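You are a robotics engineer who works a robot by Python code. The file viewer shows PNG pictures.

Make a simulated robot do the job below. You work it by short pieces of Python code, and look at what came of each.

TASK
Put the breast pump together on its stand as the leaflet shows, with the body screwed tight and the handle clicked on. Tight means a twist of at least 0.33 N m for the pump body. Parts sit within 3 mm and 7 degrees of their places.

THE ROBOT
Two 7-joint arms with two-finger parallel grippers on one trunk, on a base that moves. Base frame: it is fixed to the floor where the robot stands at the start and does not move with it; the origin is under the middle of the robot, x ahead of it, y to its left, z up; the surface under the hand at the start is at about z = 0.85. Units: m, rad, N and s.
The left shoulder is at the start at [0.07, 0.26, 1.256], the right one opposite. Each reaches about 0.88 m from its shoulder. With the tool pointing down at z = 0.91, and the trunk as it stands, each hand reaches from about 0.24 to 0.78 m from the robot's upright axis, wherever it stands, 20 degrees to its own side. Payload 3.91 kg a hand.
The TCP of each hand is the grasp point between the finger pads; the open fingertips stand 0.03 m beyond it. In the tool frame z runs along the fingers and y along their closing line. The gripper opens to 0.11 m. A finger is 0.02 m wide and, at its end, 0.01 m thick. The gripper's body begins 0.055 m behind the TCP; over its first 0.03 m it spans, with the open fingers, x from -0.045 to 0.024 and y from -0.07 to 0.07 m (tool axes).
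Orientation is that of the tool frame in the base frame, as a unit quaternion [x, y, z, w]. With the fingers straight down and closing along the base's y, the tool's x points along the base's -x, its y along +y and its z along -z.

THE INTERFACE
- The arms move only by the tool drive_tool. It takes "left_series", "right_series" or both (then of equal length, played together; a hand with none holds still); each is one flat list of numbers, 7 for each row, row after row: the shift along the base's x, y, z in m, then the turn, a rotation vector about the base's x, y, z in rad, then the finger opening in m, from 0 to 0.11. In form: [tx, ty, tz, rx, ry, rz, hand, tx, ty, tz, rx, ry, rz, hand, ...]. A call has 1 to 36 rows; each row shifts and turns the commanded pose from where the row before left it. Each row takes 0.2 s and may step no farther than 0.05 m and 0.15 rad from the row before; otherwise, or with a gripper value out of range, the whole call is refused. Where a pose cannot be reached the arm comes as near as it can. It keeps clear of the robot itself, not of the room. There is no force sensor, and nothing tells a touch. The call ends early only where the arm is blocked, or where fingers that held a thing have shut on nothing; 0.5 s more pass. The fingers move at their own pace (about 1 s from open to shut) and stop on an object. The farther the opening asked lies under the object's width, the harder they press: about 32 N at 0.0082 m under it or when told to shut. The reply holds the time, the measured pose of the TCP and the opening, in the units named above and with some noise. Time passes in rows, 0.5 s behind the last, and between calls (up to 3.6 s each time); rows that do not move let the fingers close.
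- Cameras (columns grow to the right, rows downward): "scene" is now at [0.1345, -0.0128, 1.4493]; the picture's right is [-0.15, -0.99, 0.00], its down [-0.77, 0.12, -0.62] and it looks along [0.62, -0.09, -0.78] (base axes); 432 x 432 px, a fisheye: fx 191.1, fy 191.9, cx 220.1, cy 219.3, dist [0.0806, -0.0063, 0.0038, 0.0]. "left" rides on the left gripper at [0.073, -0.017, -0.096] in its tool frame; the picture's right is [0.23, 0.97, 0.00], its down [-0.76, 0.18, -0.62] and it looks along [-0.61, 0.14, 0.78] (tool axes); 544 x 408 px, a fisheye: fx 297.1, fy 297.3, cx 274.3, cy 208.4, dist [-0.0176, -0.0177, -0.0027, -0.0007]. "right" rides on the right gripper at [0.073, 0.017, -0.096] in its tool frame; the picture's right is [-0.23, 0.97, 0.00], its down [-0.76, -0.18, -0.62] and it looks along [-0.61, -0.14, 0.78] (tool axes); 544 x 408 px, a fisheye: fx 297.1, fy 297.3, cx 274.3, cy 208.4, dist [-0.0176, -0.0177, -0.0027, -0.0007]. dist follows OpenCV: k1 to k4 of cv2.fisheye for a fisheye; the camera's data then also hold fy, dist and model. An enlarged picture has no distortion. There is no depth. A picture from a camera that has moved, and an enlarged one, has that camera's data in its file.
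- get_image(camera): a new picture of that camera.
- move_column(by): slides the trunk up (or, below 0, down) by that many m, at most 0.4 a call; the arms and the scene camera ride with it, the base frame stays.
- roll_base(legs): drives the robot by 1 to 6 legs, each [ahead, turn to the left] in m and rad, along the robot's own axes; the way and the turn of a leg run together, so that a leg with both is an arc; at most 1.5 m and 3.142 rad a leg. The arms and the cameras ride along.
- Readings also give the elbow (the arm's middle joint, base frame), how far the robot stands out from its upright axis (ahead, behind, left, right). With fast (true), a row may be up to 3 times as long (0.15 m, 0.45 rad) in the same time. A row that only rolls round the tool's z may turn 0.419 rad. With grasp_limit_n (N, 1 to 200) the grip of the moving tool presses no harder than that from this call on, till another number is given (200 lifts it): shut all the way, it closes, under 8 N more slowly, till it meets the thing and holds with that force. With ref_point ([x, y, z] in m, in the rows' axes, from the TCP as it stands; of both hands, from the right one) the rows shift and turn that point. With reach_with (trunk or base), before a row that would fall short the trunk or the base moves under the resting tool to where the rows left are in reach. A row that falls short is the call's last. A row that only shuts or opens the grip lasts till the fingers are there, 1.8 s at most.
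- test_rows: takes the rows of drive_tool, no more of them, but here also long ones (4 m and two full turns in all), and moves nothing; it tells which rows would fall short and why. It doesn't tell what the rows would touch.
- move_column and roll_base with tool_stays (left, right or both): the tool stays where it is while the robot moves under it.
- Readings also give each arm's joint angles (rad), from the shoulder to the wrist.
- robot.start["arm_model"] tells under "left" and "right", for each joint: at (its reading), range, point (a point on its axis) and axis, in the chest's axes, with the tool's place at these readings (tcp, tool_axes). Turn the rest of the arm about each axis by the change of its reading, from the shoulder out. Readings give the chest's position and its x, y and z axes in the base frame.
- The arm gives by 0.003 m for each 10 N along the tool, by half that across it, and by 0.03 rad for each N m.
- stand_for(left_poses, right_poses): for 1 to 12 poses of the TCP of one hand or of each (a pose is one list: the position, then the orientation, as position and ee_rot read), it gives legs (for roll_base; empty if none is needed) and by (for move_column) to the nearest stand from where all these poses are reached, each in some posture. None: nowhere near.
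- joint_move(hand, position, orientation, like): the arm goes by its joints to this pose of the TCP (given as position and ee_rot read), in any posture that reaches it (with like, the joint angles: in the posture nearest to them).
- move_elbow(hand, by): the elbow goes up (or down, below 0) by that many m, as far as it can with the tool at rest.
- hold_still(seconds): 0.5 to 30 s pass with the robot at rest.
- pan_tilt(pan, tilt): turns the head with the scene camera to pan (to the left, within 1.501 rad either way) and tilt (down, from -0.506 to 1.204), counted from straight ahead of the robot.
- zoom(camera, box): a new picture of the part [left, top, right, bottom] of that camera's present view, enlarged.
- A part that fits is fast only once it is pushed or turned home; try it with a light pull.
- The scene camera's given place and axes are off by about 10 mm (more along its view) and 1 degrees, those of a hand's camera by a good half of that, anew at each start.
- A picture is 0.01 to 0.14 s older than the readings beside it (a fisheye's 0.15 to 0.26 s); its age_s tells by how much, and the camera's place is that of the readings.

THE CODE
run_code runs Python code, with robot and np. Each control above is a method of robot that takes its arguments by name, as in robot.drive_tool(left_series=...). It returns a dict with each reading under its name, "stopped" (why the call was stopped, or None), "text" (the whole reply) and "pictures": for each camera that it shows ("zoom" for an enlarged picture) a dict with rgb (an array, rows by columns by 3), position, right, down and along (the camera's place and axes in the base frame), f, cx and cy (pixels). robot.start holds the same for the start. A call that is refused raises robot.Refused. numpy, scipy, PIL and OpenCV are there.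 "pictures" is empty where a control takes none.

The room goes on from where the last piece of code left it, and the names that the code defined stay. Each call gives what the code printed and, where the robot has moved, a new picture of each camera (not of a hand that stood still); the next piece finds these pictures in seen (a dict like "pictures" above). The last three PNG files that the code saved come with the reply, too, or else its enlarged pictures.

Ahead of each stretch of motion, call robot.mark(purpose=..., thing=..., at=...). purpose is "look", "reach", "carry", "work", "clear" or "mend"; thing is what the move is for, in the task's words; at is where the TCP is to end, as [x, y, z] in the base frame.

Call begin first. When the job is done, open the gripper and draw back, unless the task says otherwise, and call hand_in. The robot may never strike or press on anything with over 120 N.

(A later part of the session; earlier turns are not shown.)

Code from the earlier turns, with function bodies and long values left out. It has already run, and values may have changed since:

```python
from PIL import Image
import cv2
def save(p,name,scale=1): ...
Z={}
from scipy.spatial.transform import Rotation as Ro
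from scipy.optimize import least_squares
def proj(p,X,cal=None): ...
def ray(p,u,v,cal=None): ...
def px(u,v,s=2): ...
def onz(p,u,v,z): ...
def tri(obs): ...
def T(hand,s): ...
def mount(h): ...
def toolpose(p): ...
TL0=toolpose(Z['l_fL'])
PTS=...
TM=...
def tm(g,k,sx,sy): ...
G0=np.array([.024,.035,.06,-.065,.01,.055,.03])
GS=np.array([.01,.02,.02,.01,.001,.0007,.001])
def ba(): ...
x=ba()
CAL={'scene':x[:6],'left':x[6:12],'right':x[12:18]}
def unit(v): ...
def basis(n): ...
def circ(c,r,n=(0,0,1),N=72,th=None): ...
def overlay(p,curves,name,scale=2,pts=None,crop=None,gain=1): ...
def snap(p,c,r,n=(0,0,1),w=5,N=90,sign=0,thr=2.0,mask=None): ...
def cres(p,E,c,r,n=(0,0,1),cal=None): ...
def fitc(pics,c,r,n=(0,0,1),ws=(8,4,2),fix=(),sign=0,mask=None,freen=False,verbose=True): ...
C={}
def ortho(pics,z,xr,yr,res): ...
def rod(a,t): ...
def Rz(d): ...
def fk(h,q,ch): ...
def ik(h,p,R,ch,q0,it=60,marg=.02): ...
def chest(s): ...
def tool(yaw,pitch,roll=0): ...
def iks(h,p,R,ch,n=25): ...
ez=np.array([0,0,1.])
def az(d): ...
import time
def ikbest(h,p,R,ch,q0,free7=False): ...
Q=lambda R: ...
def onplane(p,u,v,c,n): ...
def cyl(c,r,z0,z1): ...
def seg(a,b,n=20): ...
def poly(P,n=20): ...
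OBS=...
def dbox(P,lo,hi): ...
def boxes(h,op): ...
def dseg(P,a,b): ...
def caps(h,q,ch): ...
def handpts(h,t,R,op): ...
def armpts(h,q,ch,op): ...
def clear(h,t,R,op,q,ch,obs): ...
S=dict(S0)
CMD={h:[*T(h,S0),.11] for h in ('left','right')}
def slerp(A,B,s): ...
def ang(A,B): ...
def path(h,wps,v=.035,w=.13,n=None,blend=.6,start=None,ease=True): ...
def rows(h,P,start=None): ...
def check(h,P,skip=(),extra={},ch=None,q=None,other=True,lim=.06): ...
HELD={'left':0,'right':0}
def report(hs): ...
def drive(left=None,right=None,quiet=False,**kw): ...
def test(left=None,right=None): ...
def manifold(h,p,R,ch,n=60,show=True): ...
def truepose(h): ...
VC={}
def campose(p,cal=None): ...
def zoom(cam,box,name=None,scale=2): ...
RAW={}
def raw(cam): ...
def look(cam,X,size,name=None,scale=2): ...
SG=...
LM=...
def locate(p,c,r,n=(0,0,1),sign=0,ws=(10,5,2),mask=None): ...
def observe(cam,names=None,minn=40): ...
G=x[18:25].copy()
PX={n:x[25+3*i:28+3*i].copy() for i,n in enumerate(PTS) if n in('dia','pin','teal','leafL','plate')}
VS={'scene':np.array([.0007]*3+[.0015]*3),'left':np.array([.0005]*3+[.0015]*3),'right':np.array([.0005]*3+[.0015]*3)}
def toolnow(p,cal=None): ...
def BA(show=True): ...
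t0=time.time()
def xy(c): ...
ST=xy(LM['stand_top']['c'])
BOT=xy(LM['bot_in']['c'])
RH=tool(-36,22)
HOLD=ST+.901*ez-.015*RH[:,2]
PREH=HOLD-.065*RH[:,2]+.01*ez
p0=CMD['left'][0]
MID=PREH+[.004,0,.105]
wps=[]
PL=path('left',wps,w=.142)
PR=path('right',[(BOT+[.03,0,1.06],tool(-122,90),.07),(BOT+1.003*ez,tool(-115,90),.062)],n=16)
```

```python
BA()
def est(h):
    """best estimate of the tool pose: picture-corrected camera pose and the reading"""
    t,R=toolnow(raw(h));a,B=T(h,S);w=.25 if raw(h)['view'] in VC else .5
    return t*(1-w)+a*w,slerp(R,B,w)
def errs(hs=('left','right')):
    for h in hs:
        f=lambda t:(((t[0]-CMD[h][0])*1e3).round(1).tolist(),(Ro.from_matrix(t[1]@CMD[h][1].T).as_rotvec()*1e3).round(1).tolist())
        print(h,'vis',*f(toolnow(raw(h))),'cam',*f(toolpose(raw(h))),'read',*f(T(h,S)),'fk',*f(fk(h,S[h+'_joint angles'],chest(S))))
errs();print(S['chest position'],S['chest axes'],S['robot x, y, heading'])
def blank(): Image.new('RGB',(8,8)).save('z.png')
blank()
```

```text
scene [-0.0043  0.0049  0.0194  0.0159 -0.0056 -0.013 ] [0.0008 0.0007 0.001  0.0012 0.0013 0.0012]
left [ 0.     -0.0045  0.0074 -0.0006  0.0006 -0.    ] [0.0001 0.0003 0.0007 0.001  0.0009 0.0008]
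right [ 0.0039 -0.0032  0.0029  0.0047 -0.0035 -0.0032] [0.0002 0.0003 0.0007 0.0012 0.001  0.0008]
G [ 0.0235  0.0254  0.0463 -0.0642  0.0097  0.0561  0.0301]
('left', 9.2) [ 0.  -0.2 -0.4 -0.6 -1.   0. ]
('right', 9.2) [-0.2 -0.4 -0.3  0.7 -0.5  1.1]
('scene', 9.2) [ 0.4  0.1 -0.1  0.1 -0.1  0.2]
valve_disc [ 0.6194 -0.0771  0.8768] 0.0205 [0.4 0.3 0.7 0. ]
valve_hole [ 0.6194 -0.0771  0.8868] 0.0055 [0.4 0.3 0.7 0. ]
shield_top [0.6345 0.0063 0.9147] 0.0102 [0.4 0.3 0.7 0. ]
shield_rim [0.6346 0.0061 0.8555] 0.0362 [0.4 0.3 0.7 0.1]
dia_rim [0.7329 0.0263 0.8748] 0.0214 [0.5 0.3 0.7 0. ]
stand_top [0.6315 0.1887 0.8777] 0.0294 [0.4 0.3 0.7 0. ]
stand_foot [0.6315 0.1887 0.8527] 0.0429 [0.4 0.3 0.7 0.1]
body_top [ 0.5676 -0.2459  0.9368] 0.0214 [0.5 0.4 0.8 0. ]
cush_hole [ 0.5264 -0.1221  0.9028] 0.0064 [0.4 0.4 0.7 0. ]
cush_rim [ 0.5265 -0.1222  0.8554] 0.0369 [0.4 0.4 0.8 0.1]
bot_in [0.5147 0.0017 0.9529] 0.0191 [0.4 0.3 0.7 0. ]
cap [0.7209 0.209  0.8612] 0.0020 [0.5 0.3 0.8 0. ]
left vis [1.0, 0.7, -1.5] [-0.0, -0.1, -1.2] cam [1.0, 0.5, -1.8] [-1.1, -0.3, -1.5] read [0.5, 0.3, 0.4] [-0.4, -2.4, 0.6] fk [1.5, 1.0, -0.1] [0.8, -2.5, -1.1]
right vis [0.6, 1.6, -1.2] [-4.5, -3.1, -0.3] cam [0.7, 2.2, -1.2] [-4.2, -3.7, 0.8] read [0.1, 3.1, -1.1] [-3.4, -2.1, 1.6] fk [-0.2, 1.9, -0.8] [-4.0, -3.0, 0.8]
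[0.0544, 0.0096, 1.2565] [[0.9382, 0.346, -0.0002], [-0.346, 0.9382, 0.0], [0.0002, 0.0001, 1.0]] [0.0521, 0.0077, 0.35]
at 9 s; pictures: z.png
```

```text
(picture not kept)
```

```python
def est(h):
    L=[toolnow(raw(h)),T(h,S),fk(h,S[h+'_joint angles'],chest(S))[:2]];w=np.array([2.5 if raw(h)['view'] in VC else 1,1,.5]);w=w/w.sum()
    return sum(a*l[0] for a,l in zip(w,L)),Ro.from_matrix([l[1] for l in L]).mean(w).as_matrix()
def sync(*hs):
    for h in hs: CMD[h][:2]=est(h)
def grip(h,o,**kw): return drive(**{h:[(CMD[h][0],CMD[h][1],o)]},**kw)
sync('left','right')
ST=xy(LM['stand_top']['c']);BOT=xy(LM['bot_in']['c']);HOLD=ST+.901*ez-.015*RH[:,2];PREH=HOLD-.065*RH[:,2]+.01*ez
PR=path('right',[(BOT+.969*ez,tool(-115,90),.06)],n=4)
PL=path('left',[(PREH,RH,None)],n=6);check('left',PL,q=S['left_joint angles'])
drive(left=PL,right=PR)
for c in ('left','right'): observe(c)
errs();Z['r_botg']=look('right',BOT+.94*ez,.09,'a.png',1)
```

```text
left 6 rows; ik err 0.0002 [ 0.84  0.6  -1.27  1.83 -0.25 -0.34 -2.1 ] elbow [0.2  0.54 1.04] {'tap': (0.058, 'body', 3), 'orange': (0.0276, 'fing1', 5), 'yellow': (0.0504, 'body', 5)}
left [0.5703 0.2325 0.9414] err mm [-1.2  0.2  0.4] rot [0.0041 0.0019 0.0054] open 0.0751 q [1.368, 0.543, -2.133, 1.834, 0.309, -0.354, -1.798] elbow [0.2764, 0.5523, 1.1713]
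right [0.5137 0.0009 0.9696] err mm [-1.  -0.8  0.6] rot [0.0044 0.0005 0.0016] open 0.0609 q [1.866, 0.38, -2.096, 2.147, -1.075, 0.01, 2.487] elbow [0.5797, -0.2005, 1.345]
left valve_disc:no; valve_hole:ok [ 2.1  1.4 -2. ] n90 m0.10; shield_top:no [ 1.2  0.9 -1.1] n28 m0.18; shield_rim:ok [ 1.6  1.5 -1.3] n52 m0.38; dia_rim:ok [ 1.2  2.1 -1.7] n81 m0.38; stand_top:no [ 0.5  1.5 -0.5] n38 m0.30; stand_foot:ok [ 1.2  1.7 -0.2] n42 m0.42; body_top:no; cush_hole:no [ 1.   0.6 -1.9] n26 m0.44; cush_rim:ok [ 2.2  0.9 -2.1] n63 m0.08; bot_in:no; cap:ok [-0.1  1.6 -0.7] n90 m0.40
right valve_disc:ok [-0.1  0.5 -0.1] n90 m0.26; valve_hole:ok [-0.1  0.5 -0.1] n90 m0.22; shield_top:no [-0.2  0.2 -0.1] n24 m0.11; shield_rim:no [-0.3  0.4 -0.1] n36 m0.53; dia_rim:ok [-0.2  0.2 -0.2] n45 m0.10; stand_top:no; stand_foot:ok [0.1 0.1 0.2] n43 m0.12; cush_hole:ok [ 0.   0.4 -0.1] n63 m0.31; cush_rim:ok [-0.1  0.6 -0.2] n88 m0.12; bot_in:ok [0.2 0.2 0.2] n86 m0.42; cap:no
left vis [0.5, 0.9, -0.4] [2.3, 3.2, 5.4] cam [0.5, 0.9, -0.4] [2.3, 3.2, 5.4] read [-1.2, 0.2, 0.4] [4.1, 1.9, 5.4] fk [-0.9, 0.6, 1.1] [3.8, 2.7, 3.0]
right vis [-0.1, -0.8, -0.0] [5.1, 0.1, -1.7] cam [-0.1, -0.8, -0.0] [5.1, 0.1, -1.7] read [-1.0, -0.8, 0.6] [4.4, 0.5, 1.6] fk [-0.2, -0.2, 1.4] [7.4, -2.9, 0.5]
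at 11 s; pictures: scene, right, left, a.png
```

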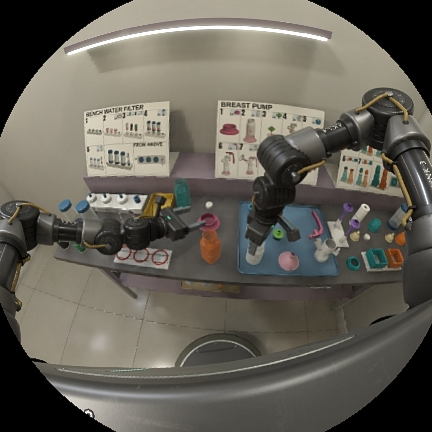

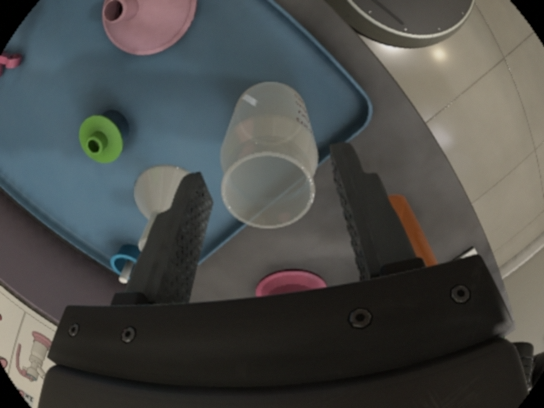

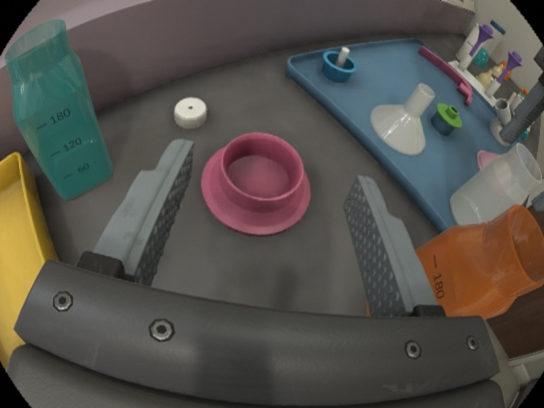

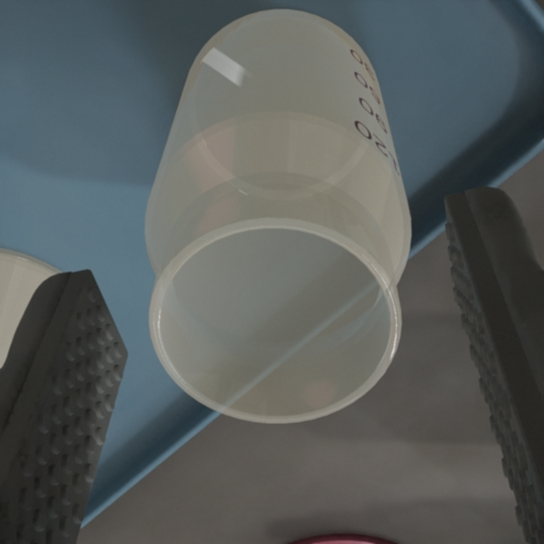

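```python
def tick(): S['time_s']=round(S['time_s']+.01,2)
def forget(v):
    for L in LM.values(): L['obs']=[o for o in L['obs'] if o[0]['view']!=v]
    VC.pop(v,None)
for c in('left','right'): forget((c,S['time_s']))
tick();errs()
for c in ('left','right'): observe(c)
BA();errs();blank()
print({k:v for k,v in seen['left'].items() if k!='rgb'},raw('left')['position'])
```

```text
left vis [0.5, 0.9, -0.4] [2.3, 3.2, 5.4] cam [0.5, 0.9, -0.4] [2.3, 3.2, 5.4] read [-1.2, 0.2, 0.4] [4.1, 1.9, 5.4] fk [-0.9, 0.6, 1.1] [3.8, 2.7, 3.0]
right vis [-0.1, -0.8, -0.0] [5.1, 0.1, -1.7] cam [-0.1, -0.8, -0.0] [5.1, 0.1, -1.7] read [-1.0, -0.8, 0.6] [4.4, 0.5, 1.6] fk [-0.2, -0.2, 1.4] [7.4, -2.9, 0.5]
left valve_disc:no; valve_hole:ok [ 2.1  1.4 -2. ] n90 m0.10; shield_top:no [ 1.2  0.9 -1.1] n30 m0.21; shield_rim:ok [ 1.6  1.5 -1.3] n52 m0.37; dia_rim:ok [ 1.2  2.1 -1.7] n81 m0.38; stand_top:no [ 0.5  1.5 -0.5] n39 m0.33; stand_foot:ok [ 1.2  1.7 -0.2] n42 m0.40; body_top:no [-0.9 -0.2  1. ] n13 m0.31; cush_hole:no [ 1.   0.6 -1.9] n24 m0.48; cush_rim:ok [ 2.2  0.9 -2.1] n63 m0.07; bot_in:no; cap:ok [-0.1  1.6 -0.7] n90 m0.41
right valve_disc:ok [-0.1  0.5 -0.1] n90 m0.25; valve_hole:ok [-0.1  0.5 -0.1] n90 m0.22; shield_top:no [-0.2  0.2 -0.1] n24 m0.13; shield_rim:no [-0.3  0.4 -0.1] n36 m0.50; dia_rim:ok [-0.2  0.2 -0.1] n46 m0.09; stand_top:no; stand_foot:ok [0.1 0.1 0.2] n43 m0.11; cush_hole:ok [ 0.   0.4 -0.1] n63 m0.29; cush_rim:ok [-0.1  0.6 -0.2] n89 m0.11; bot_in:ok [0.2 0.2 0.2] n86 m0.45; cap:no
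scene [-0.0042  0.0048  0.0194  0.0157 -0.0058 -0.0128] [0.0007 0.0007 0.0009 0.0012 0.0012 0.0012]
left [ 0.     -0.0046  0.0074 -0.0005  0.0009  0.0004] [0.0001 0.0003 0.0006 0.0009 0.0008 0.0008]
right [ 0.0039 -0.0032  0.003   0.0046 -0.0037 -0.0034] [0.0002 0.0003 0.0006 0.001  0.0009 0.0008]
G [ 0.0235  0.0254  0.0463 -0.0641  0.0097  0.0561  0.0302]
('left', 10.71) [ 0.6  0.1 -0.7  0.5  1.   1.5]
('right', 10.71) [-0.  -0.3 -0.2  0.1 -0.5 -1.4]
valve_disc [ 0.6196 -0.077   0.8765] 0.0205 [0.3 0.3 0.6 0. ]
valve_hole [ 0.6195 -0.077   0.8866] 0.0056 [0.3 0.3 0.6 0. ]
shield_top [0.6347 0.0063 0.9144] 0.0102 [0.3 0.3 0.6 0. ]
shield_rim [0.6347 0.0061 0.8552] 0.0362 [0.3 0.3 0.6 0.1]
dia_rim [0.7331 0.0263 0.8745] 0.0214 [0.4 0.3 0.6 0. ]
stand_top [0.6316 0.1889 0.8774] 0.0294 [0.4 0.3 0.6 0. ]
stand_foot [0.6317 0.1889 0.8524] 0.0430 [0.4 0.3 0.6 0.1]
body_top [ 0.5677 -0.2459  0.9366] 0.0215 [0.4 0.4 0.6 0. ]
cush_hole [ 0.5265 -0.1222  0.9026] 0.0064 [0.4 0.3 0.6 0. ]
cush_rim [ 0.5265 -0.1222  0.855 ] 0.0369 [0.4 0.3 0.6 0.1]
bot_in [0.5148 0.0017 0.9526] 0.0191 [0.3 0.3 0.5 0. ]
cap [0.7211 0.2091 0.8609] 0.0020 [0.4 0.3 0.6 0. ]
left vis [-0.1, 0.6, 0.3] [1.7, 2.5, 3.8] cam [0.5, 0.9, -0.4] [2.3, 3.2, 5.4] read [-1.2, 0.2, 0.4] [4.1, 1.9, 5.4] fk [-0.9, 0.6, 1.1] [3.8, 2.7, 3.0]
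right vis [-0.3, -1.1, -0.1] [4.2, -0.8, -0.9] cam [-0.1, -0.8, -0.0] [5.1, 0.1, -1.7] read [-1.0, -0.8, 0.6] [4.4, 0.5, 1.6] fk [-0.2, -0.2, 1.4] [7.4, -2.9, 0.5]
{'position': array([0.5324, 0.2823, 1.0443]), 'right': array([-0.4987, -0.8411,  0.2096]), 'down': array([-0.8062,  0.3612, -0.4685]), 'along': array([ 0.3183, -0.4027, -0.8582]), 'f': 297.1, 'cx': 274.3, 'cy': 208.4, 'fy': 297.3, 'dist': array([-0.0176, -0.0177, -0.0027, -0.0007]), 'model': 'fisheye', 'age_s': 0.19} [0.5324 0.2823 1.0443]
at 11 s; pictures: z.png
```

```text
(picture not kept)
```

```python
ST=xy(LM['stand_top']['c'])
CMD['right'][1]=Ro.from_rotvec([.004,.001,0]).as_matrix()@CMD['right'][1];CMD['right'][0]=CMD['right'][0]+[-.0004,-.0009,0]
grip('right',.03);LM['bot_in']['live']=False;OBS.pop('bottle');HELD['right']=.04
PR=path('right',[(BOT+[.004,.004,1.025],None,None),(BOT*.4+ST*.6+[.012,-.008,1.03],tool(-105,90),None),(ST+1.022*ez,tool(-95,90),None),(ST+1.003*ez,None,None)],v=.03,blend=.45)
check('right',PR)
robot.mark(purpose='carry',thing='bottle',at=(ST+.969*ez).tolist())
drive(right=PR)
for c in ('left','right','scene'): observe(c)
BA(False);errs()
def mosaic(ims,name,h=544):
    Image.fromarray(np.concatenate([cv2.resize(i,(int(i.shape[1]*h/i.shape[0]),h),interpolation=cv2.INTER_AREA if i.shape[0]>h else cv2.INTER_CUBIC) for i in ims],1)).save(name)
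t,R=est('right');top=t+R[:,2]*.0165
pr=look('right',top-.02*ez,.09);pl=look('left',ST+.9*ez,.11);ps=look('scene',ST+.92*ez,.16)
f=fitc([pr],top,.0191,sign=1,fix=(3,));print('in tool',R.T@(f['c']-t))
cs=[circ(f['c'],.0191),circ(f['c']+R[:,2]*.098,.026),circ(LM['stand_top']['c'],.0294)]
mosaic([overlay(p,cs,None) for p in (pr,pl,ps)],'a.png')
```

```text
right [0.5138 0.0011 0.9695] err mm [-0.5  0.3  0.5] rot [-0.0002 -0.0033  0.0016] open 0.0401 q [1.864, 0.38, -2.096, 2.147, -1.075, 0.01, 2.487] elbow [0.579, -0.1972, 1.3471]
right 12 rows; ik err 0.0002 [ 1.84 -0.1  -2.16  1.14 -1.1   0.49  1.72] elbow [ 0.53 -0.02  1.34] {'orange': (0.0536, 'tip1', 5), 'other': (0.0364, 'body', 11)}
right [0.6318 0.1885 1.0034] err mm [ 0.2 -0.4  0.4] rot [-0.0041  0.0044  0.001 ] open 0.0401 q [1.848, -0.106, -2.187, 1.14, -1.08, 0.517, 1.728] elbow [0.5284, -0.0225, 1.3426]
left valve_disc:ok [1.2 0.1 0.4] n80 m0.08; valve_hole:ok [1.2 0.1 0.4] n90 m0.09; shield_top:ok [1.  0.2 0.3] n67 m0.23; shield_rim:no [1.  0.1 0.4] n30 m0.42; dia_rim:no; stand_top:ok [ 0.9 -0.1  0.5] n63 m0.26; stand_foot:ok [ 0.9 -0.1  0.5] n66 m0.18; body_top:ok [ 1.5 -0.   0.5] n90 m0.35; cush_hole:ok [ 1.3 -0.2  0.4] n90 m0.24; cush_rim:ok [ 1.2 -0.2  0.4] n63 m0.10; cap:ok [ 0.5 -0.   0.5] n81 m0.47
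right stand_top:ok [-0.8  0.4  0. ] n53 m0.11; stand_foot:ok [-0.7  0.5  0.1] n73 m0.20; cap:ok [-0.5  0.7  0. ] n90 m0.52
scene valve_disc:ok [-0.1  0.1 -0.1] n90 m0.12; valve_hole:ok [-0.   0.1 -0.1] n90 m0.07; shield_top:ok [0.  0.1 0. ] n82 m0.29; shield_rim:ok [-0.   0.2 -0. ] n72 m0.18; dia_rim:ok [-0.1  0.2 -0.1] n90 m0.12; stand_top:ok [-0.1  0.  -0.1] n48 m0.17; stand_foot:ok [-0.   0.1 -0. ] n61 m0.11; body_top:ok [ 0.1  0.1 -0. ] n89 m0.12; cush_hole:ok [-0.   0.2 -0.1] n90 m0.25; cush_rim:ok [ 0.1  0.1 -0. ] n84 m0.10; cap:ok [-0.1  0.  -0.1] n90 m0.13
left vis [-0.4, 0.7, -0.1] [3.0, 3.7, 5.0] cam [0.4, 0.6, -0.1] [2.2, 3.7, 5.4] read [-1.3, -0.1, 0.7] [3.0, 2.3, 6.9] fk [-1.2, 0.6, 1.0] [3.9, 4.9, 3.1]
right vis [1.5, -0.4, -0.2] [-3.7, 4.0, 1.5] cam [0.8, -0.2, 0.4] [-2.9, 4.0, 2.3] read [0.2, -0.4, 0.4] [-4.1, 4.4, 1.0] fk [0.2, -0.6, 0.6] [-2.3, 5.5, 0.1]
c [0.6331 0.1893 0.987 ] r 0.0191  n [90] med 0.18
in tool [-0.0009 -0.0005  0.016 ]
at 14 s; pictures: scene, right, a.png
```

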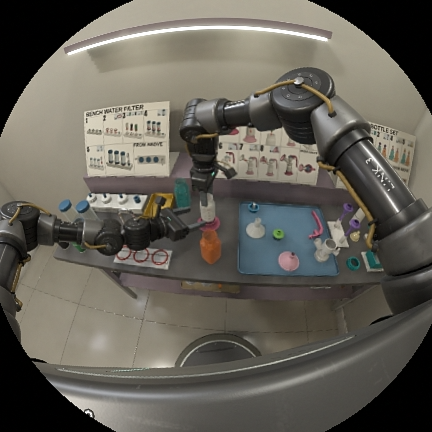

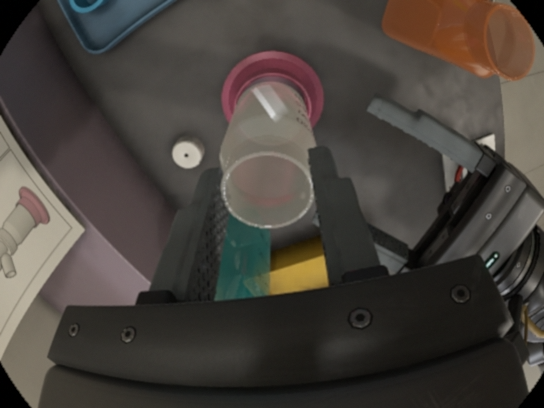

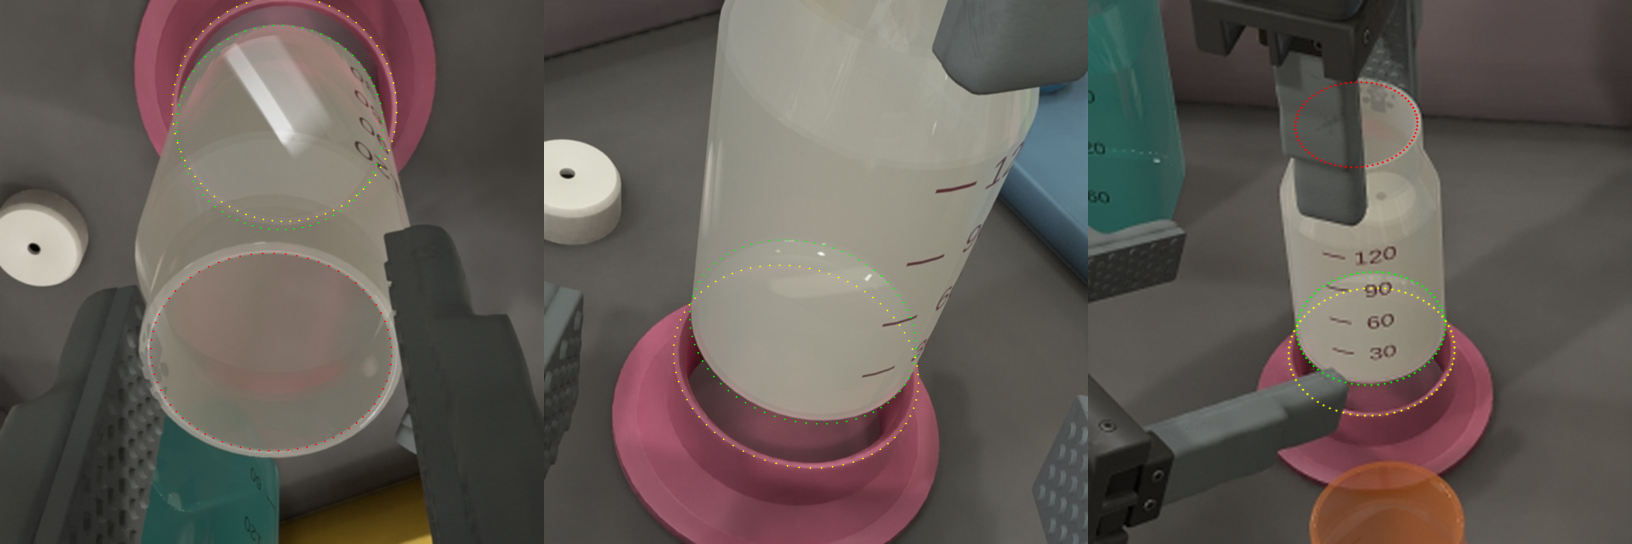

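```python
ST=xy(LM['stand_top']['c']);print(ST)
fb=fitc([pr,pl,ps],f['c']+R[:,2]*.097,.0257,sign=-1,ws=(4,2))
fl=fitc([Z['l_stand'],Z['s_stand']]+[p for p,_ in LM['stand_top']['obs'][2:7]],ST+.854*ez,.0265,sign=-1,ws=(5,3,2))
mosaic([overlay(p,[circ(fl['c'],fl['r'])],None) for p in (Z['l_stand'],LM['stand_top']['obs'][6][0])],'a.png',400)
```

```text
[0.6316 0.1889 0.    ]
c [0.6322 0.1886 0.8895] r 0.0256  n [31, 56, 68] med 0.61
c [0.6317 0.1888 0.8531] r 0.0263  n [51, 35, 38, 37, 42, 38, 47] med 0.21
at 14 s; pictures: a.png
```

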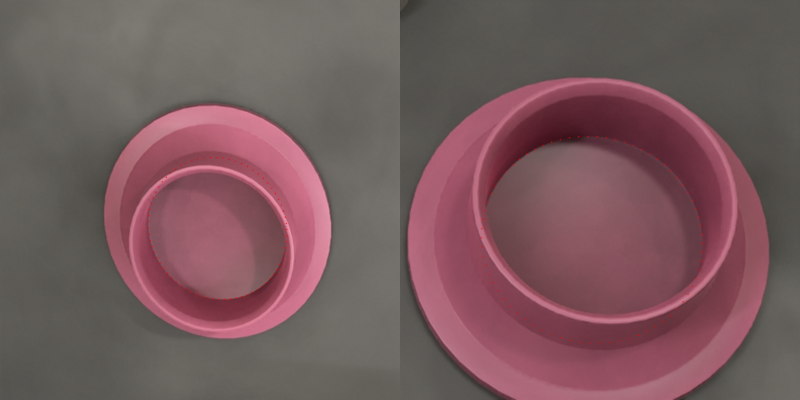

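```python
def rel(h,d=(0,0,0),rv=(0,0,0),o=None,about=None):
    Rm=Ro.from_rotvec(rv).as_matrix();p=CMD[h][0]
    if about is not None: p=about+Rm@(p-about)
    return (p+np.array(d,float),Rm@CMD[h][1],o)
a=rel('right',[-.0012,-.0001,-.008],[.002,-.002,0])
PR=path('right',[a,(a[0]-.026*ez,None,None)],v=.008,blend=.2)
PR+=[(PR[-1][0]-.002*ez*k,PR[-1][1],PR[-1][2]) for k in (1,2)]
drive(right=PR)
for c in ('left','right'): observe(c,['stand_foot','cap','valve_disc','valve_hole','cush_hole'])
BA(False);errs(['right'])
pr=look('right',ST+.94*ez,.09);pl=look('left',ST+.9*ez,.13)
f=fitc([pr],ST+.953*ez,.0191,sign=1,fix=(3,))
mosaic([overlay(p,[circ(f['c'],.0191),circ(LM['stand_top']['c'],.0294)],None) for p in (pr,pl)],'a.png',400)
```

```text
right [0.63   0.1897 0.9695] err mm [-0.4  0.9  4.5] rot [ 0.0035 -0.0011  0.001 ] open 0.0401 q [1.796, -0.11, -2.22, 1.145, -1.019, 0.468, 1.754] elbow [0.5336, -0.0198, 1.3223]
left stand_foot:ok [ 0.  -0.8  0.4] n51 m0.40; cap:ok [ 0.6 -0.8  0.9] n90 m0.31; valve_disc:ok [-0.3 -0.1  0.2] n47 m0.12; valve_hole:ok [-0.2 -0.7  1.6] n90 m0.04; cush_hole:ok [-0.2 -0.5  1.6] n90 m0.23
right stand_foot:ok [0.3 0.8 0.3] n61 m0.52; cap:no [0.4 0.4 0.4] n38 m0.12
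right vis [0.6, -0.3, 5.3] [1.0, -0.5, 2.1] cam [0.9, 0.1, 5.6] [1.8, -1.0, 2.0] read [-0.4, 0.9, 4.5] [3.5, -1.1, 1.0] fk [-0.8, 0.6, 3.9] [3.7, -1.4, 2.3]
c [0.631  0.189  0.9552] r 0.0191  n [90] med 0.25
at 16 s; pictures: scene, right, a.png
```

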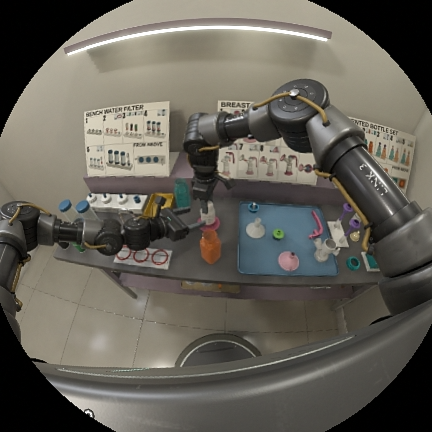

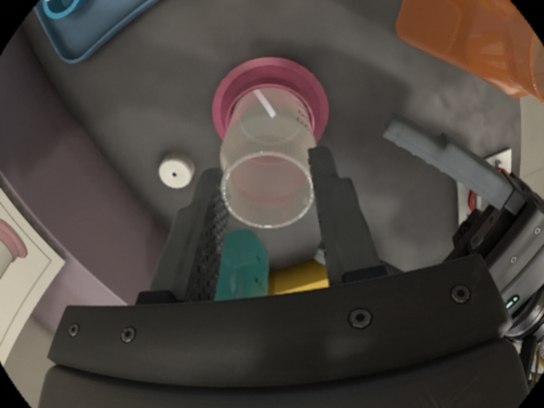

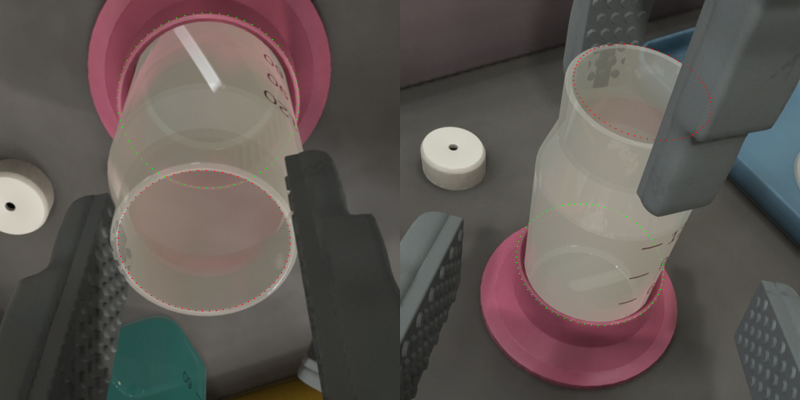

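```python
def watch(cam,box): return zoom(cam,box)
def flow(a,b,pts,win=25):
    ga,gb=[cv2.cvtColor(p['rgb'],cv2.COLOR_RGB2GRAY).astype(np.float32) for p in (a,b)];out=[]
    for u,v in pts:
        u,v=int(u),int(v);m=30;tp=ga[v-win:v+win,u-win:u+win];u0=max(0,u-win-m);v0=max(0,v-win-m)
        r=cv2.matchTemplate(gb[v0:v+win+m,u0:u+win+m],tp,cv2.TM_CCOEFF_NORMED);_,mx,_,l=cv2.minMaxLoc(r)
        out.append((l[0]+u0-(u-win),l[1]+v0-(v-win),round(mx,2)))
    return out
bx=[160,10,390,240];w0=watch('left',bx)
robot.mark(purpose='work',thing='bottle',at=(ST+.973*ez).tolist())
drive(right=path('right',[rel('right',[0,0,.008])],n=2))
w1=watch('left',bx);errs(['right'])
mosaic([w0['rgb'],w1['rgb'],np.clip(abs(w0['rgb'].astype(int)-w1['rgb'])*4,0,255).astype(np.uint8)],'a.png',400)
```

```text
right [0.6304 0.1897 0.9761] err mm [-0.   0.9  3.1] rot [ 0.0035 -0.0011  0.001 ] open 0.04 q [1.806, -0.106, -2.213, 1.152, -1.026, 0.471, 1.756] elbow [0.5324, -0.0231, 1.3234]
right vis [0.6, -0.2, 0.6] [2.0, -1.7, -0.3] cam [0.6, -0.2, 0.6] [2.0, -1.7, -0.3] read [-0.0, 0.9, 3.1] [3.5, -1.1, 1.0] fk [-0.0, 0.1, 2.1] [4.4, -1.1, 0.3]
at 17 s; pictures: scene, right, a.png
```

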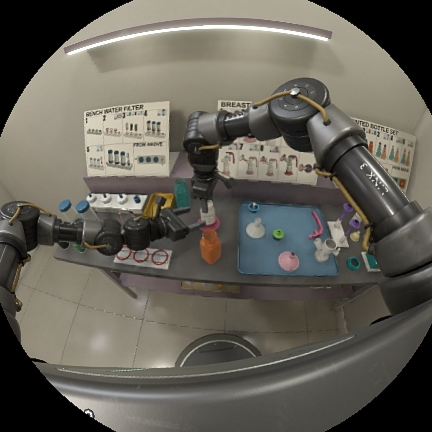

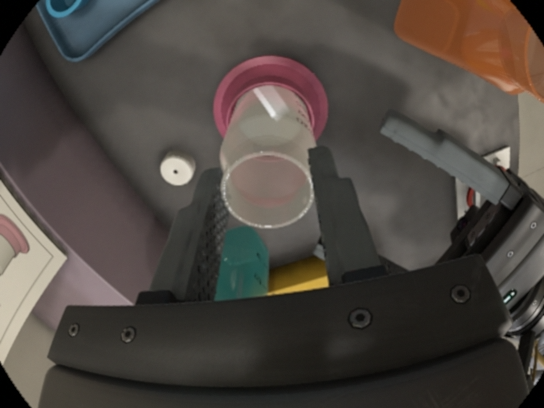

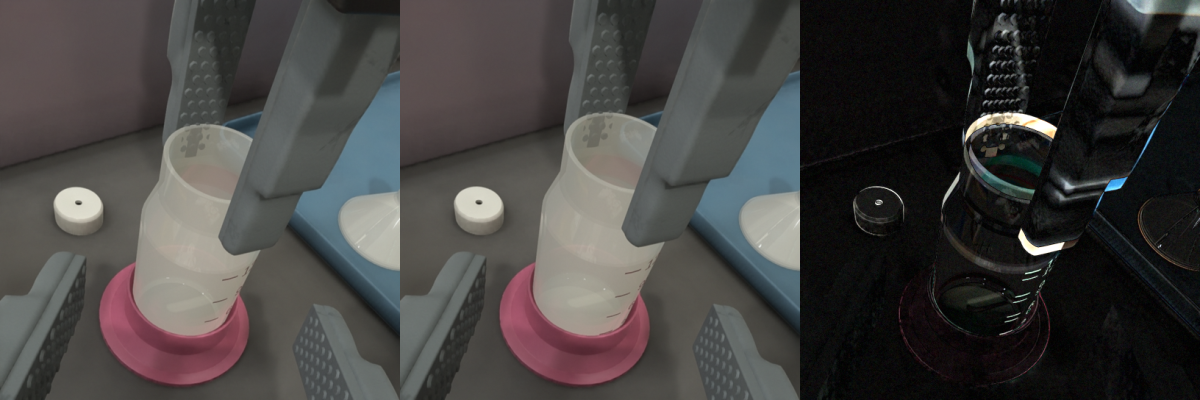

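```python
ST=xy(LM['stand_top']['c']);HOLD=ST+.901*ez-.015*RH[:,2]
CMD['left'][0]=CMD['left'][0]+[-.0005,.0005,.0002];CMD['left'][1]=Ro.from_rotvec([.0015,.0015,.003]).as_matrix()@CMD['left'][1]
PR=path('right',[rel('right',[.0005,0,-.0055])],n=2)
PL=path('left',[(HOLD,RH,None)],v=.02);check('left',PL)
robot.mark(purpose='reach',thing='bottle',at=HOLD.tolist())
drive(left=PL,right=PR)
observe('left',['stand_top','stand_foot','cap','valve_disc','valve_hole','cush_hole','shield_rim','dia_rim']);BA(False);errs()
t,R=est('left');print('bottle axis in left tool',R.T@(ST+.901*ez-t));blank()
```

```text
left 6 rows; ik err 0.0002 [ 0.84  0.43 -1.3   1.59 -0.21 -0.28 -2.17] elbow [0.24 0.49 1.03] {'tap': (0.0431, 'wrist', 5), 'orange': (0.0257, 'body', 3), 'teal': (0.0578, 'fing-1', 5), 'yellow': (0.039, 'body', 5), 'other': (-0.0087, 'cam', 3), 'table': (0.0321, 'hand', 5)}
left [0.619  0.197  0.9074] err mm [-1.3 -0.1  0.8] rot [-0.0068  0.0025  0.003 ] open 0.0751 q [1.285, 0.379, -2.089, 1.587, 0.297, -0.29, -1.751] elbow [0.3136, 0.5052, 1.1395]
right [0.6314 0.1897 0.9691] err mm [0.5 0.9 1.6] rot [ 0.0035 -0.0011  0.001 ] open 0.04 q [1.796, -0.106, -2.215, 1.148, -1.023, 0.464, 1.754] elbow [0.5365, -0.02, 1.3217]
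left stand_top:no [ 0.1 -0.9  0.4] n19 m0.43; stand_foot:ok [ 1.3  1.5 -0.2] n53 m0.35; cap:no; valve_disc:ok [ 1.8  0.4 -0.5] n70 m0.09; valve_hole:ok [ 1.9  0.4 -0.5] n90 m0.08; shield_rim:no [ 1.3  1.9 -2.6] n29 m0.11; dia_rim:ok [ 1.7  1.2 -0.1] n60 m0.12
left vis [-1.0, 0.1, -0.2] [-8.0, 0.9, 1.3] cam [-0.0, 1.2, -0.1] [-7.1, 0.4, 3.2] read [-1.3, -0.1, 0.8] [-6.8, 2.5, 3.0] fk [-1.1, -0.2, -0.2] [-5.5, 1.7, 1.5]
right vis [0.4, -0.4, 1.8] [4.4, 1.7, 0.5] cam [0.4, -0.4, 1.8] [4.4, 1.7, 0.5] read [0.5, 0.9, 1.6] [3.5, -1.1, 1.0] fk [0.1, -0.4, 2.3] [4.3, -0.7, 0.1]
bottle axis in left tool [ 0.0002 -0.0007  0.0158]
at 19 s; pictures: scene, right, left, z.png
```

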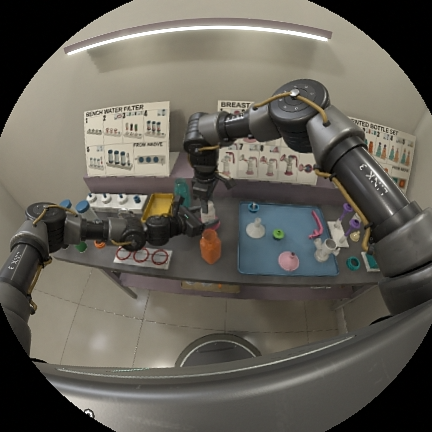

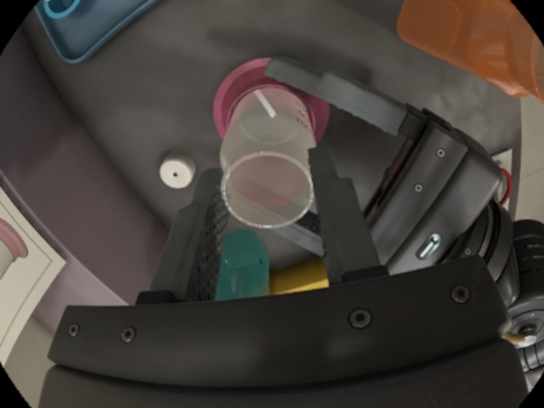

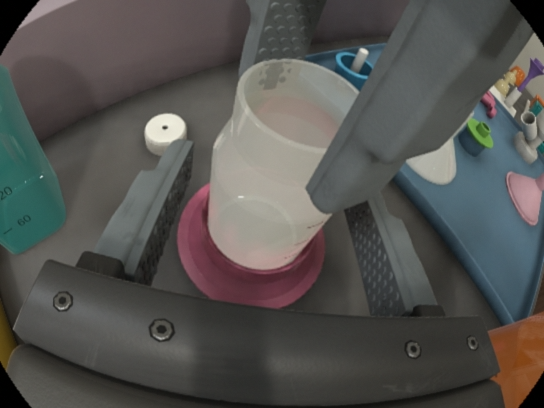

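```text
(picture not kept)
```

```python
def boxedges(t,R,lo,hi):
    c=np.array([[x,y,z] for x in (lo[0],hi[0]) for y in (lo[1],hi[1]) for z in (lo[2],hi[2])])
    return t+np.concatenate([seg(c[i],c[j],12) for i in range(8) for j in range(i) if bin(i^j).count('1')==1])@R.T
ps=look('scene',ST+[-.04,.03,1.0],.26)
def cambox(h,t,R,lo=(-.015,-.015,-.024),hi=(.015,.015,0)):
    m,M=mount(h);return boxedges(t+R@m,R@M,lo,hi)
cs=[cambox('left',*est('left')),cambox('right',*est('right')),boxedges(*est('right'),*boxes('right',.04)['body']),boxedges(*est('left'),*boxes('left',.04)['body'])]
overlay(ps,cs,'a.png')
overlay(Z['s_hand'],[cambox('left',*TL0),boxedges(*TL0,*boxes('left',.04)['body'])],'b.png',crop=[100,250,800,800])
```

```text
at 19 s; pictures: a.png, b.png
```

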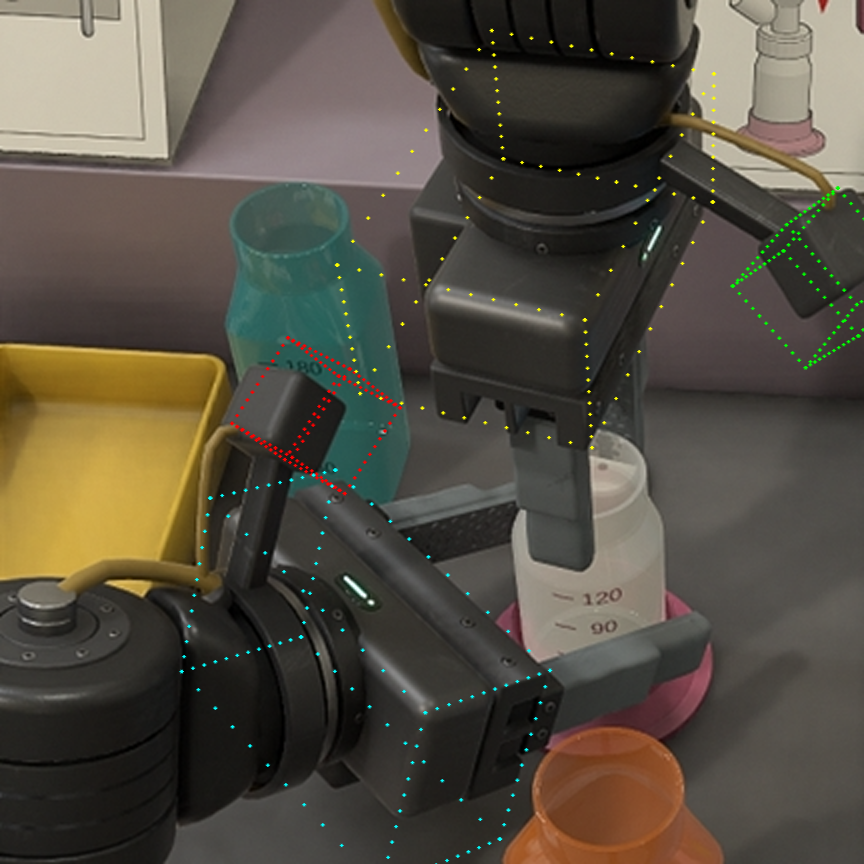

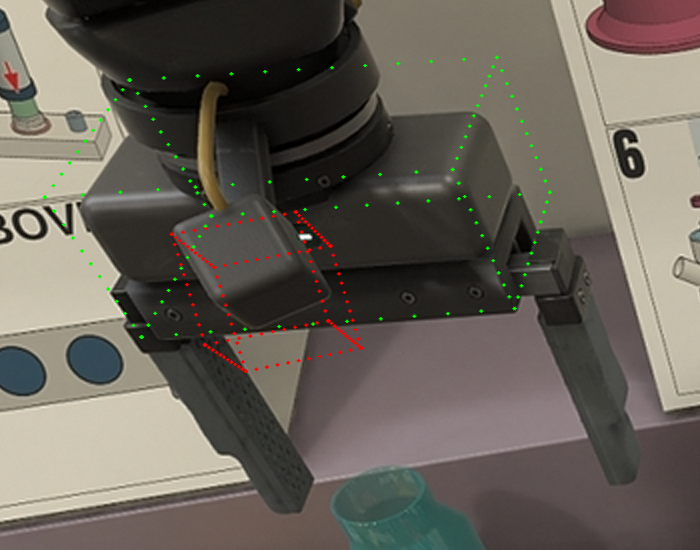

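```python
def boxes(h,op):
    s=-1 if h=='left' else 1;o=op/2
    B={'body':([-.025,-.057,-.106],[.025,.057,-.055]),'motor':([-.045,-.028,-.106],[0,.028,-.06]),'carr':([-.014,-o-.017,-.08],[.014,o+.017,-.05]),
       'cam':([.066,.02*s-.018,-.131],[.104,.02*s+.018,-.093]),'stalk':([.02,.02*s-.012,-.135],[.07,.02*s+.012,-.108])}
    for g in (1,-1):
        for n,t,z0,z1 in (('tip',.011,0.005,.03),('fing',.018,-.055,.005)):
            B[n+str(g)]=([-.01,min(g*o,g*(o+t)),z0],[.01,max(g*o,g*(o+t)),z1])
    return B
def check(h,P,skip=(),extra={},ch=None,q=None,other=True,lim=.04,need=.004):
    ch=ch or chest(S);q=np.array(S[h+'_joint angles'] if q is None else q);obs={k:v for k,v in OBS.items() if k not in skip};obs.update(extra)
    oh='left' if h=='right' else 'right'
    if other: obs['other']=armpts(oh,S[oh+'_joint angles'],chest(S),S[oh+'_opening'])
    best={};em=0
    for i,(p,R,o) in enumerate(P):
        q,e,m,el=ikbest(h,p,R,ch,q,True);em=max(em,e)
        for k,(d,part) in clear(h,p,R,max(o,HELD[h]),q,ch,obs).items():
            if k not in best or d<best[k][0]: best[k]=(round(float(d),4),part,i)
    print(h,len(P),'rows; ik err %.4f'%em,q.round(2),'elbow',el.round(2),{k:v for k,v in best.items() if v[0]<lim})
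    assert need is None or min(v[0] for v in best.values())>need,'too close'
    return q
drive(left=path('left',[rel('left',[.0005,.0004,0],[.003,-.001,0])],n=1),quiet=True)
grip('left',.04);HELD['left']=.05
HELD['right']=0;VA=xy(LM['valve_hole']['c'])
PR=path('right',[(ST+[0,-.004,1.012],None,None),((ST+VA)/2+1.005*ez,tool(-60,90),.04),(VA+[0,.012,.965],tool(-30,90),.032),(VA+.926*ez,tool(-25,90),.032)],start=(CMD['right'][0],CMD['right'][1],.054),blend=.45)
check('right',PR)
robot.mark(purpose='clear',thing='bottle',at=(ST+1.01*ez).tolist())
grip('right',.054,quiet=True)
robot.mark(purpose='reach',thing='valve',at=(VA+.908*ez).tolist())
drive(right=PR)
for c in ('left','right','scene'): observe(c)
BA(False);errs()
pl=look('left',ST+.945*ez,.075);ps=look('scene',ST+.94*ez,.1)
f=fitc([pl,ps],ST+.954*ez,.0191,sign=1)
pr=look('right',VA+.88*ez,.07)
mosaic([overlay(p,[circ(f['c'],.0191)],None) for p in (pl,ps)]+[overlay(pr,[circ(LM['valve_hole']['c'],.008),circ(LM['valve_disc']['c'],.008)],None)],'a.png',400)
```

```text
left [0.6203 0.196  0.9067] err mm [-0.5 -1.5  0.1] rot [ 0.0005 -0.0027  0.0034] open 0.0504 q [1.286, 0.375, -2.089, 1.585, 0.297, -0.297, -1.759] elbow [0.3123, 0.5012, 1.1375]
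right 13 rows; ik err 0.0002 [ 1.75  0.61 -2.13  1.85 -1.1   0.02  0.42] elbow [ 0.58 -0.28  1.3 ] {'shield': (0.0281, 'tip-1', 9), 'other': (0.0084, 'body', 0)}
right [ 0.6177 -0.077   0.9277] err mm [-2.  -0.1  1.7] rot [-0.0059  0.0013  0.0007] open 0.0322 q [1.806, 0.581, -2.22, 1.859, -1.028, 0.049, 0.447] elbow [0.5785, -0.274, 1.3135]
left valve_disc:ok [-0.4  0.  -0.1] n50 m0.12; valve_hole:ok [-0.4 -0.5  1.3] n90 m0.08; shield_top:ok [-0.4 -0.5  1.2] n62 m0.16; shield_rim:no [-1.4 -0.  -0.4] n35 m0.36; dia_rim:ok [-0.  -0.6  0.9] n83 m0.17; stand_top:no [ 0.  -0.6  0.2] n15 m0.93; stand_foot:no [-1.1 -1.5  0.2] n29 m0.28; cush_rim:ok [-0.5 -0.5  1.5] n60 m0.10; cap:ok [ 0.2 -0.2  0.3] n88 m0.50
right valve_disc:ok [0.7 0.9 0. ] n54 m0.49; valve_hole:ok [0.5 0.9 0.1] n56 m0.40; shield_top:ok [1.1 0.8 0.6] n57 m0.18; shield_rim:no [1.  1.  0.6] n39 m0.18; dia_rim:ok [1.3 0.2 0.7] n83 m0.09; stand_top:no [1.3 0.4 0.4] n33 m0.17; stand_foot:ok [1.2 0.3 0.3] n70 m0.14; cush_hole:ok [-0.2  0.7  0.3] n59 m0.40; cush_rim:ok [-0.   0.6  0. ] n60 m0.50; cap:ok [1.7 0.1 0.7] n90 m0.06
scene valve_disc:ok [-0.   0.7 -0.2] n83 m0.43; valve_hole:ok [ 0.1  0.7 -0.1] n90 m0.09; shield_top:ok [0.1 0.7 0. ] n77 m0.26; shield_rim:ok [-1.4  0.9 -1.2] n54 m0.19; dia_rim:ok [-0.   0.7 -0.1] n90 m0.10; stand_top:no [ 3.  -2.6  1.7] n27 m0.54; stand_foot:ok [-0.3 -0.2 -0.3] n51 m0.14; body_top:ok [ 0.2  0.5 -0.2] n78 m0.20; cush_hole:ok [ 0.1  0.7 -0.2] n90 m0.19; cush_rim:ok [ 0.   0.5 -0.1] n83 m0.14; cap:ok [-0.2  0.6 -0. ] n90 m0.10
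left vis [-0.2, -1.8, 0.2] [-0.5, -2.7, 3.5] cam [-0.4, -2.0, 0.6] [-0.1, -4.1, 3.1] read [-0.6, -1.8, 0.6] [-0.1, -2.5, 0.8] fk [-0.7, -2.0, 0.2] [-0.5, -3.4, 1.0]
right vis [-0.5, -0.3, 2.0] [-6.3, -0.0, -3.1] cam [0.1, 0.2, 2.6] [-7.2, 0.5, -4.7] read [-2.0, -0.1, 1.7] [-5.9, 1.3, 0.7] fk [-1.2, 0.1, 2.0] [-6.4, 0.2, -1.9]
c [0.6313 0.1881 0.9536] r 0.0192  n [90, 89] med 0.27
at 24 s; pictures: scene, right, left, a.png
```

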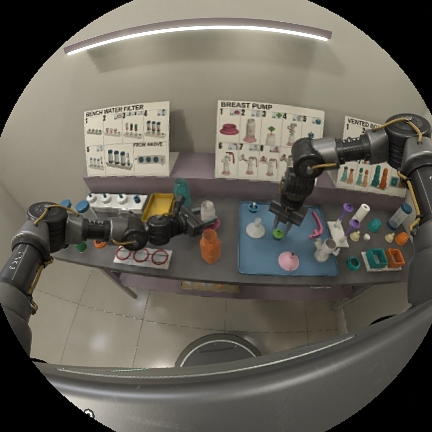

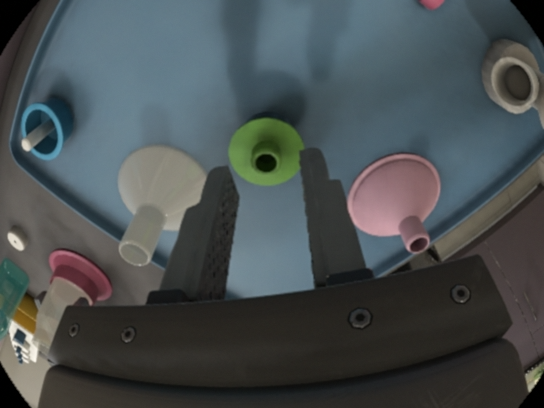

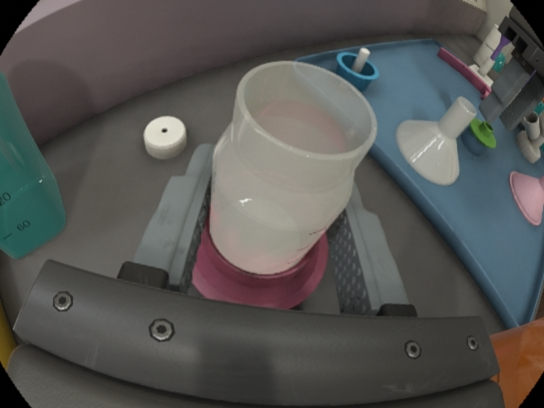

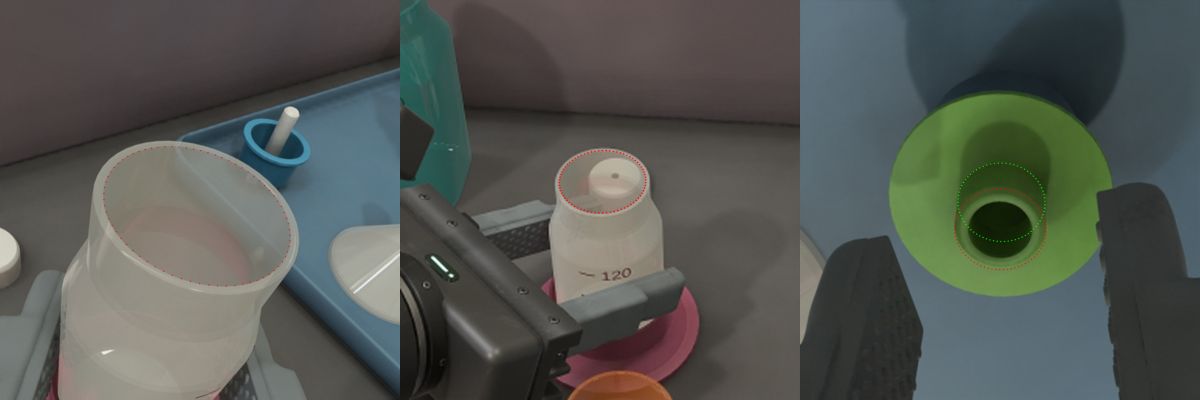

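```python
for k in ('stand_top','stand_foot'):
    LM[k]['obs']=[o for o in LM[k]['obs'] if o[0]['view'][1]<15];LM[k]['live']=False
LM['neck']=dict(c=f['c'],r=f['r'],sign=1,obs=[(p,E[::2]) for p,E in f['obs']],live=True)
BA(False)
print('stand now',locate(look('scene',LM['stand_foot']['c'],.11),LM['stand_foot']['c'],LM['stand_foot']['r'])[0]-LM['stand_foot']['c'],locate(look('right',LM['stand_foot']['c'],.11),LM['stand_foot']['c'],LM['stand_foot']['r'])[0]-LM['stand_foot']['c'])
def half(h,k=.6):
    t,R=est(h);CMD[h][0]=CMD[h][0]+k*(t-CMD[h][0]);CMD[h][1]=slerp(CMD[h][1],R,k*.6)
VA=xy(LM['valve_hole']['c']);print(LM['valve_disc']['c'],LM['valve_hole']['c']);half('right',.85)
drive(right=path('right',[(VA+.9085*ez,tool(-25,90),None)],n=3))
observe('right',['valve_disc','valve_hole','dia_rim','cush_hole','cush_rim','shield_rim']);BA(False)
t,R=est('right');print('valve disc in tool',R.T@(LM['valve_disc']['c']-t));blank()
```

```text
stand now [-0.0001 -0.0008 -0.0003] [-0.0004 -0.0002 -0.0003]
[ 0.6198 -0.0767  0.8769] [ 0.6198 -0.0767  0.887 ]
right [ 0.6194 -0.0766  0.9084] err mm [-0.4  0.1 -0.1] rot [ 0.      0.     -0.0032] open 0.0322 q [1.726, 0.599, -2.162, 1.824, -1.051, 0.007, 0.407] elbow [0.5813, -0.2788, 1.2905]
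right valve_disc:ok [ 0.9  1.  -0.1] n59 m0.42; valve_hole:ok [ 0.9  0.9 -0.1] n90 m0.22; dia_rim:ok [0.3 0.4 0.6] n60 m0.34; cush_hole:no [ 0.4  0.9 -0.6] n30 m0.14; cush_rim:ok [ 0.6  0.9 -0.6] n73 m0.32; shield_rim:no [0.8 0.6 0.3] n32 m0.42
valve disc in tool [-0.0002 -0.0003  0.0317]
at 25 s; pictures: scene, right, z.png
```

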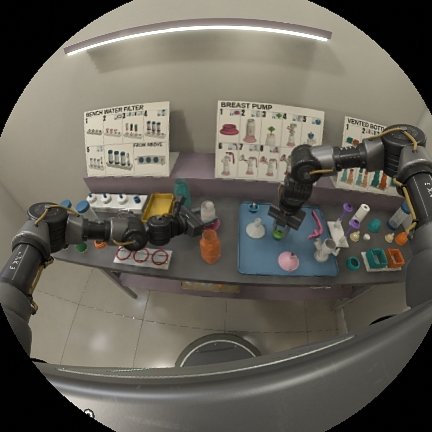

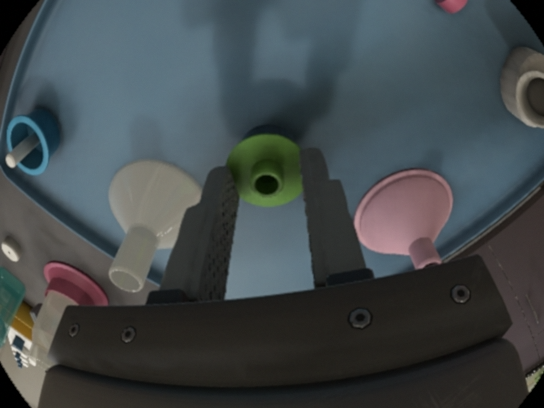

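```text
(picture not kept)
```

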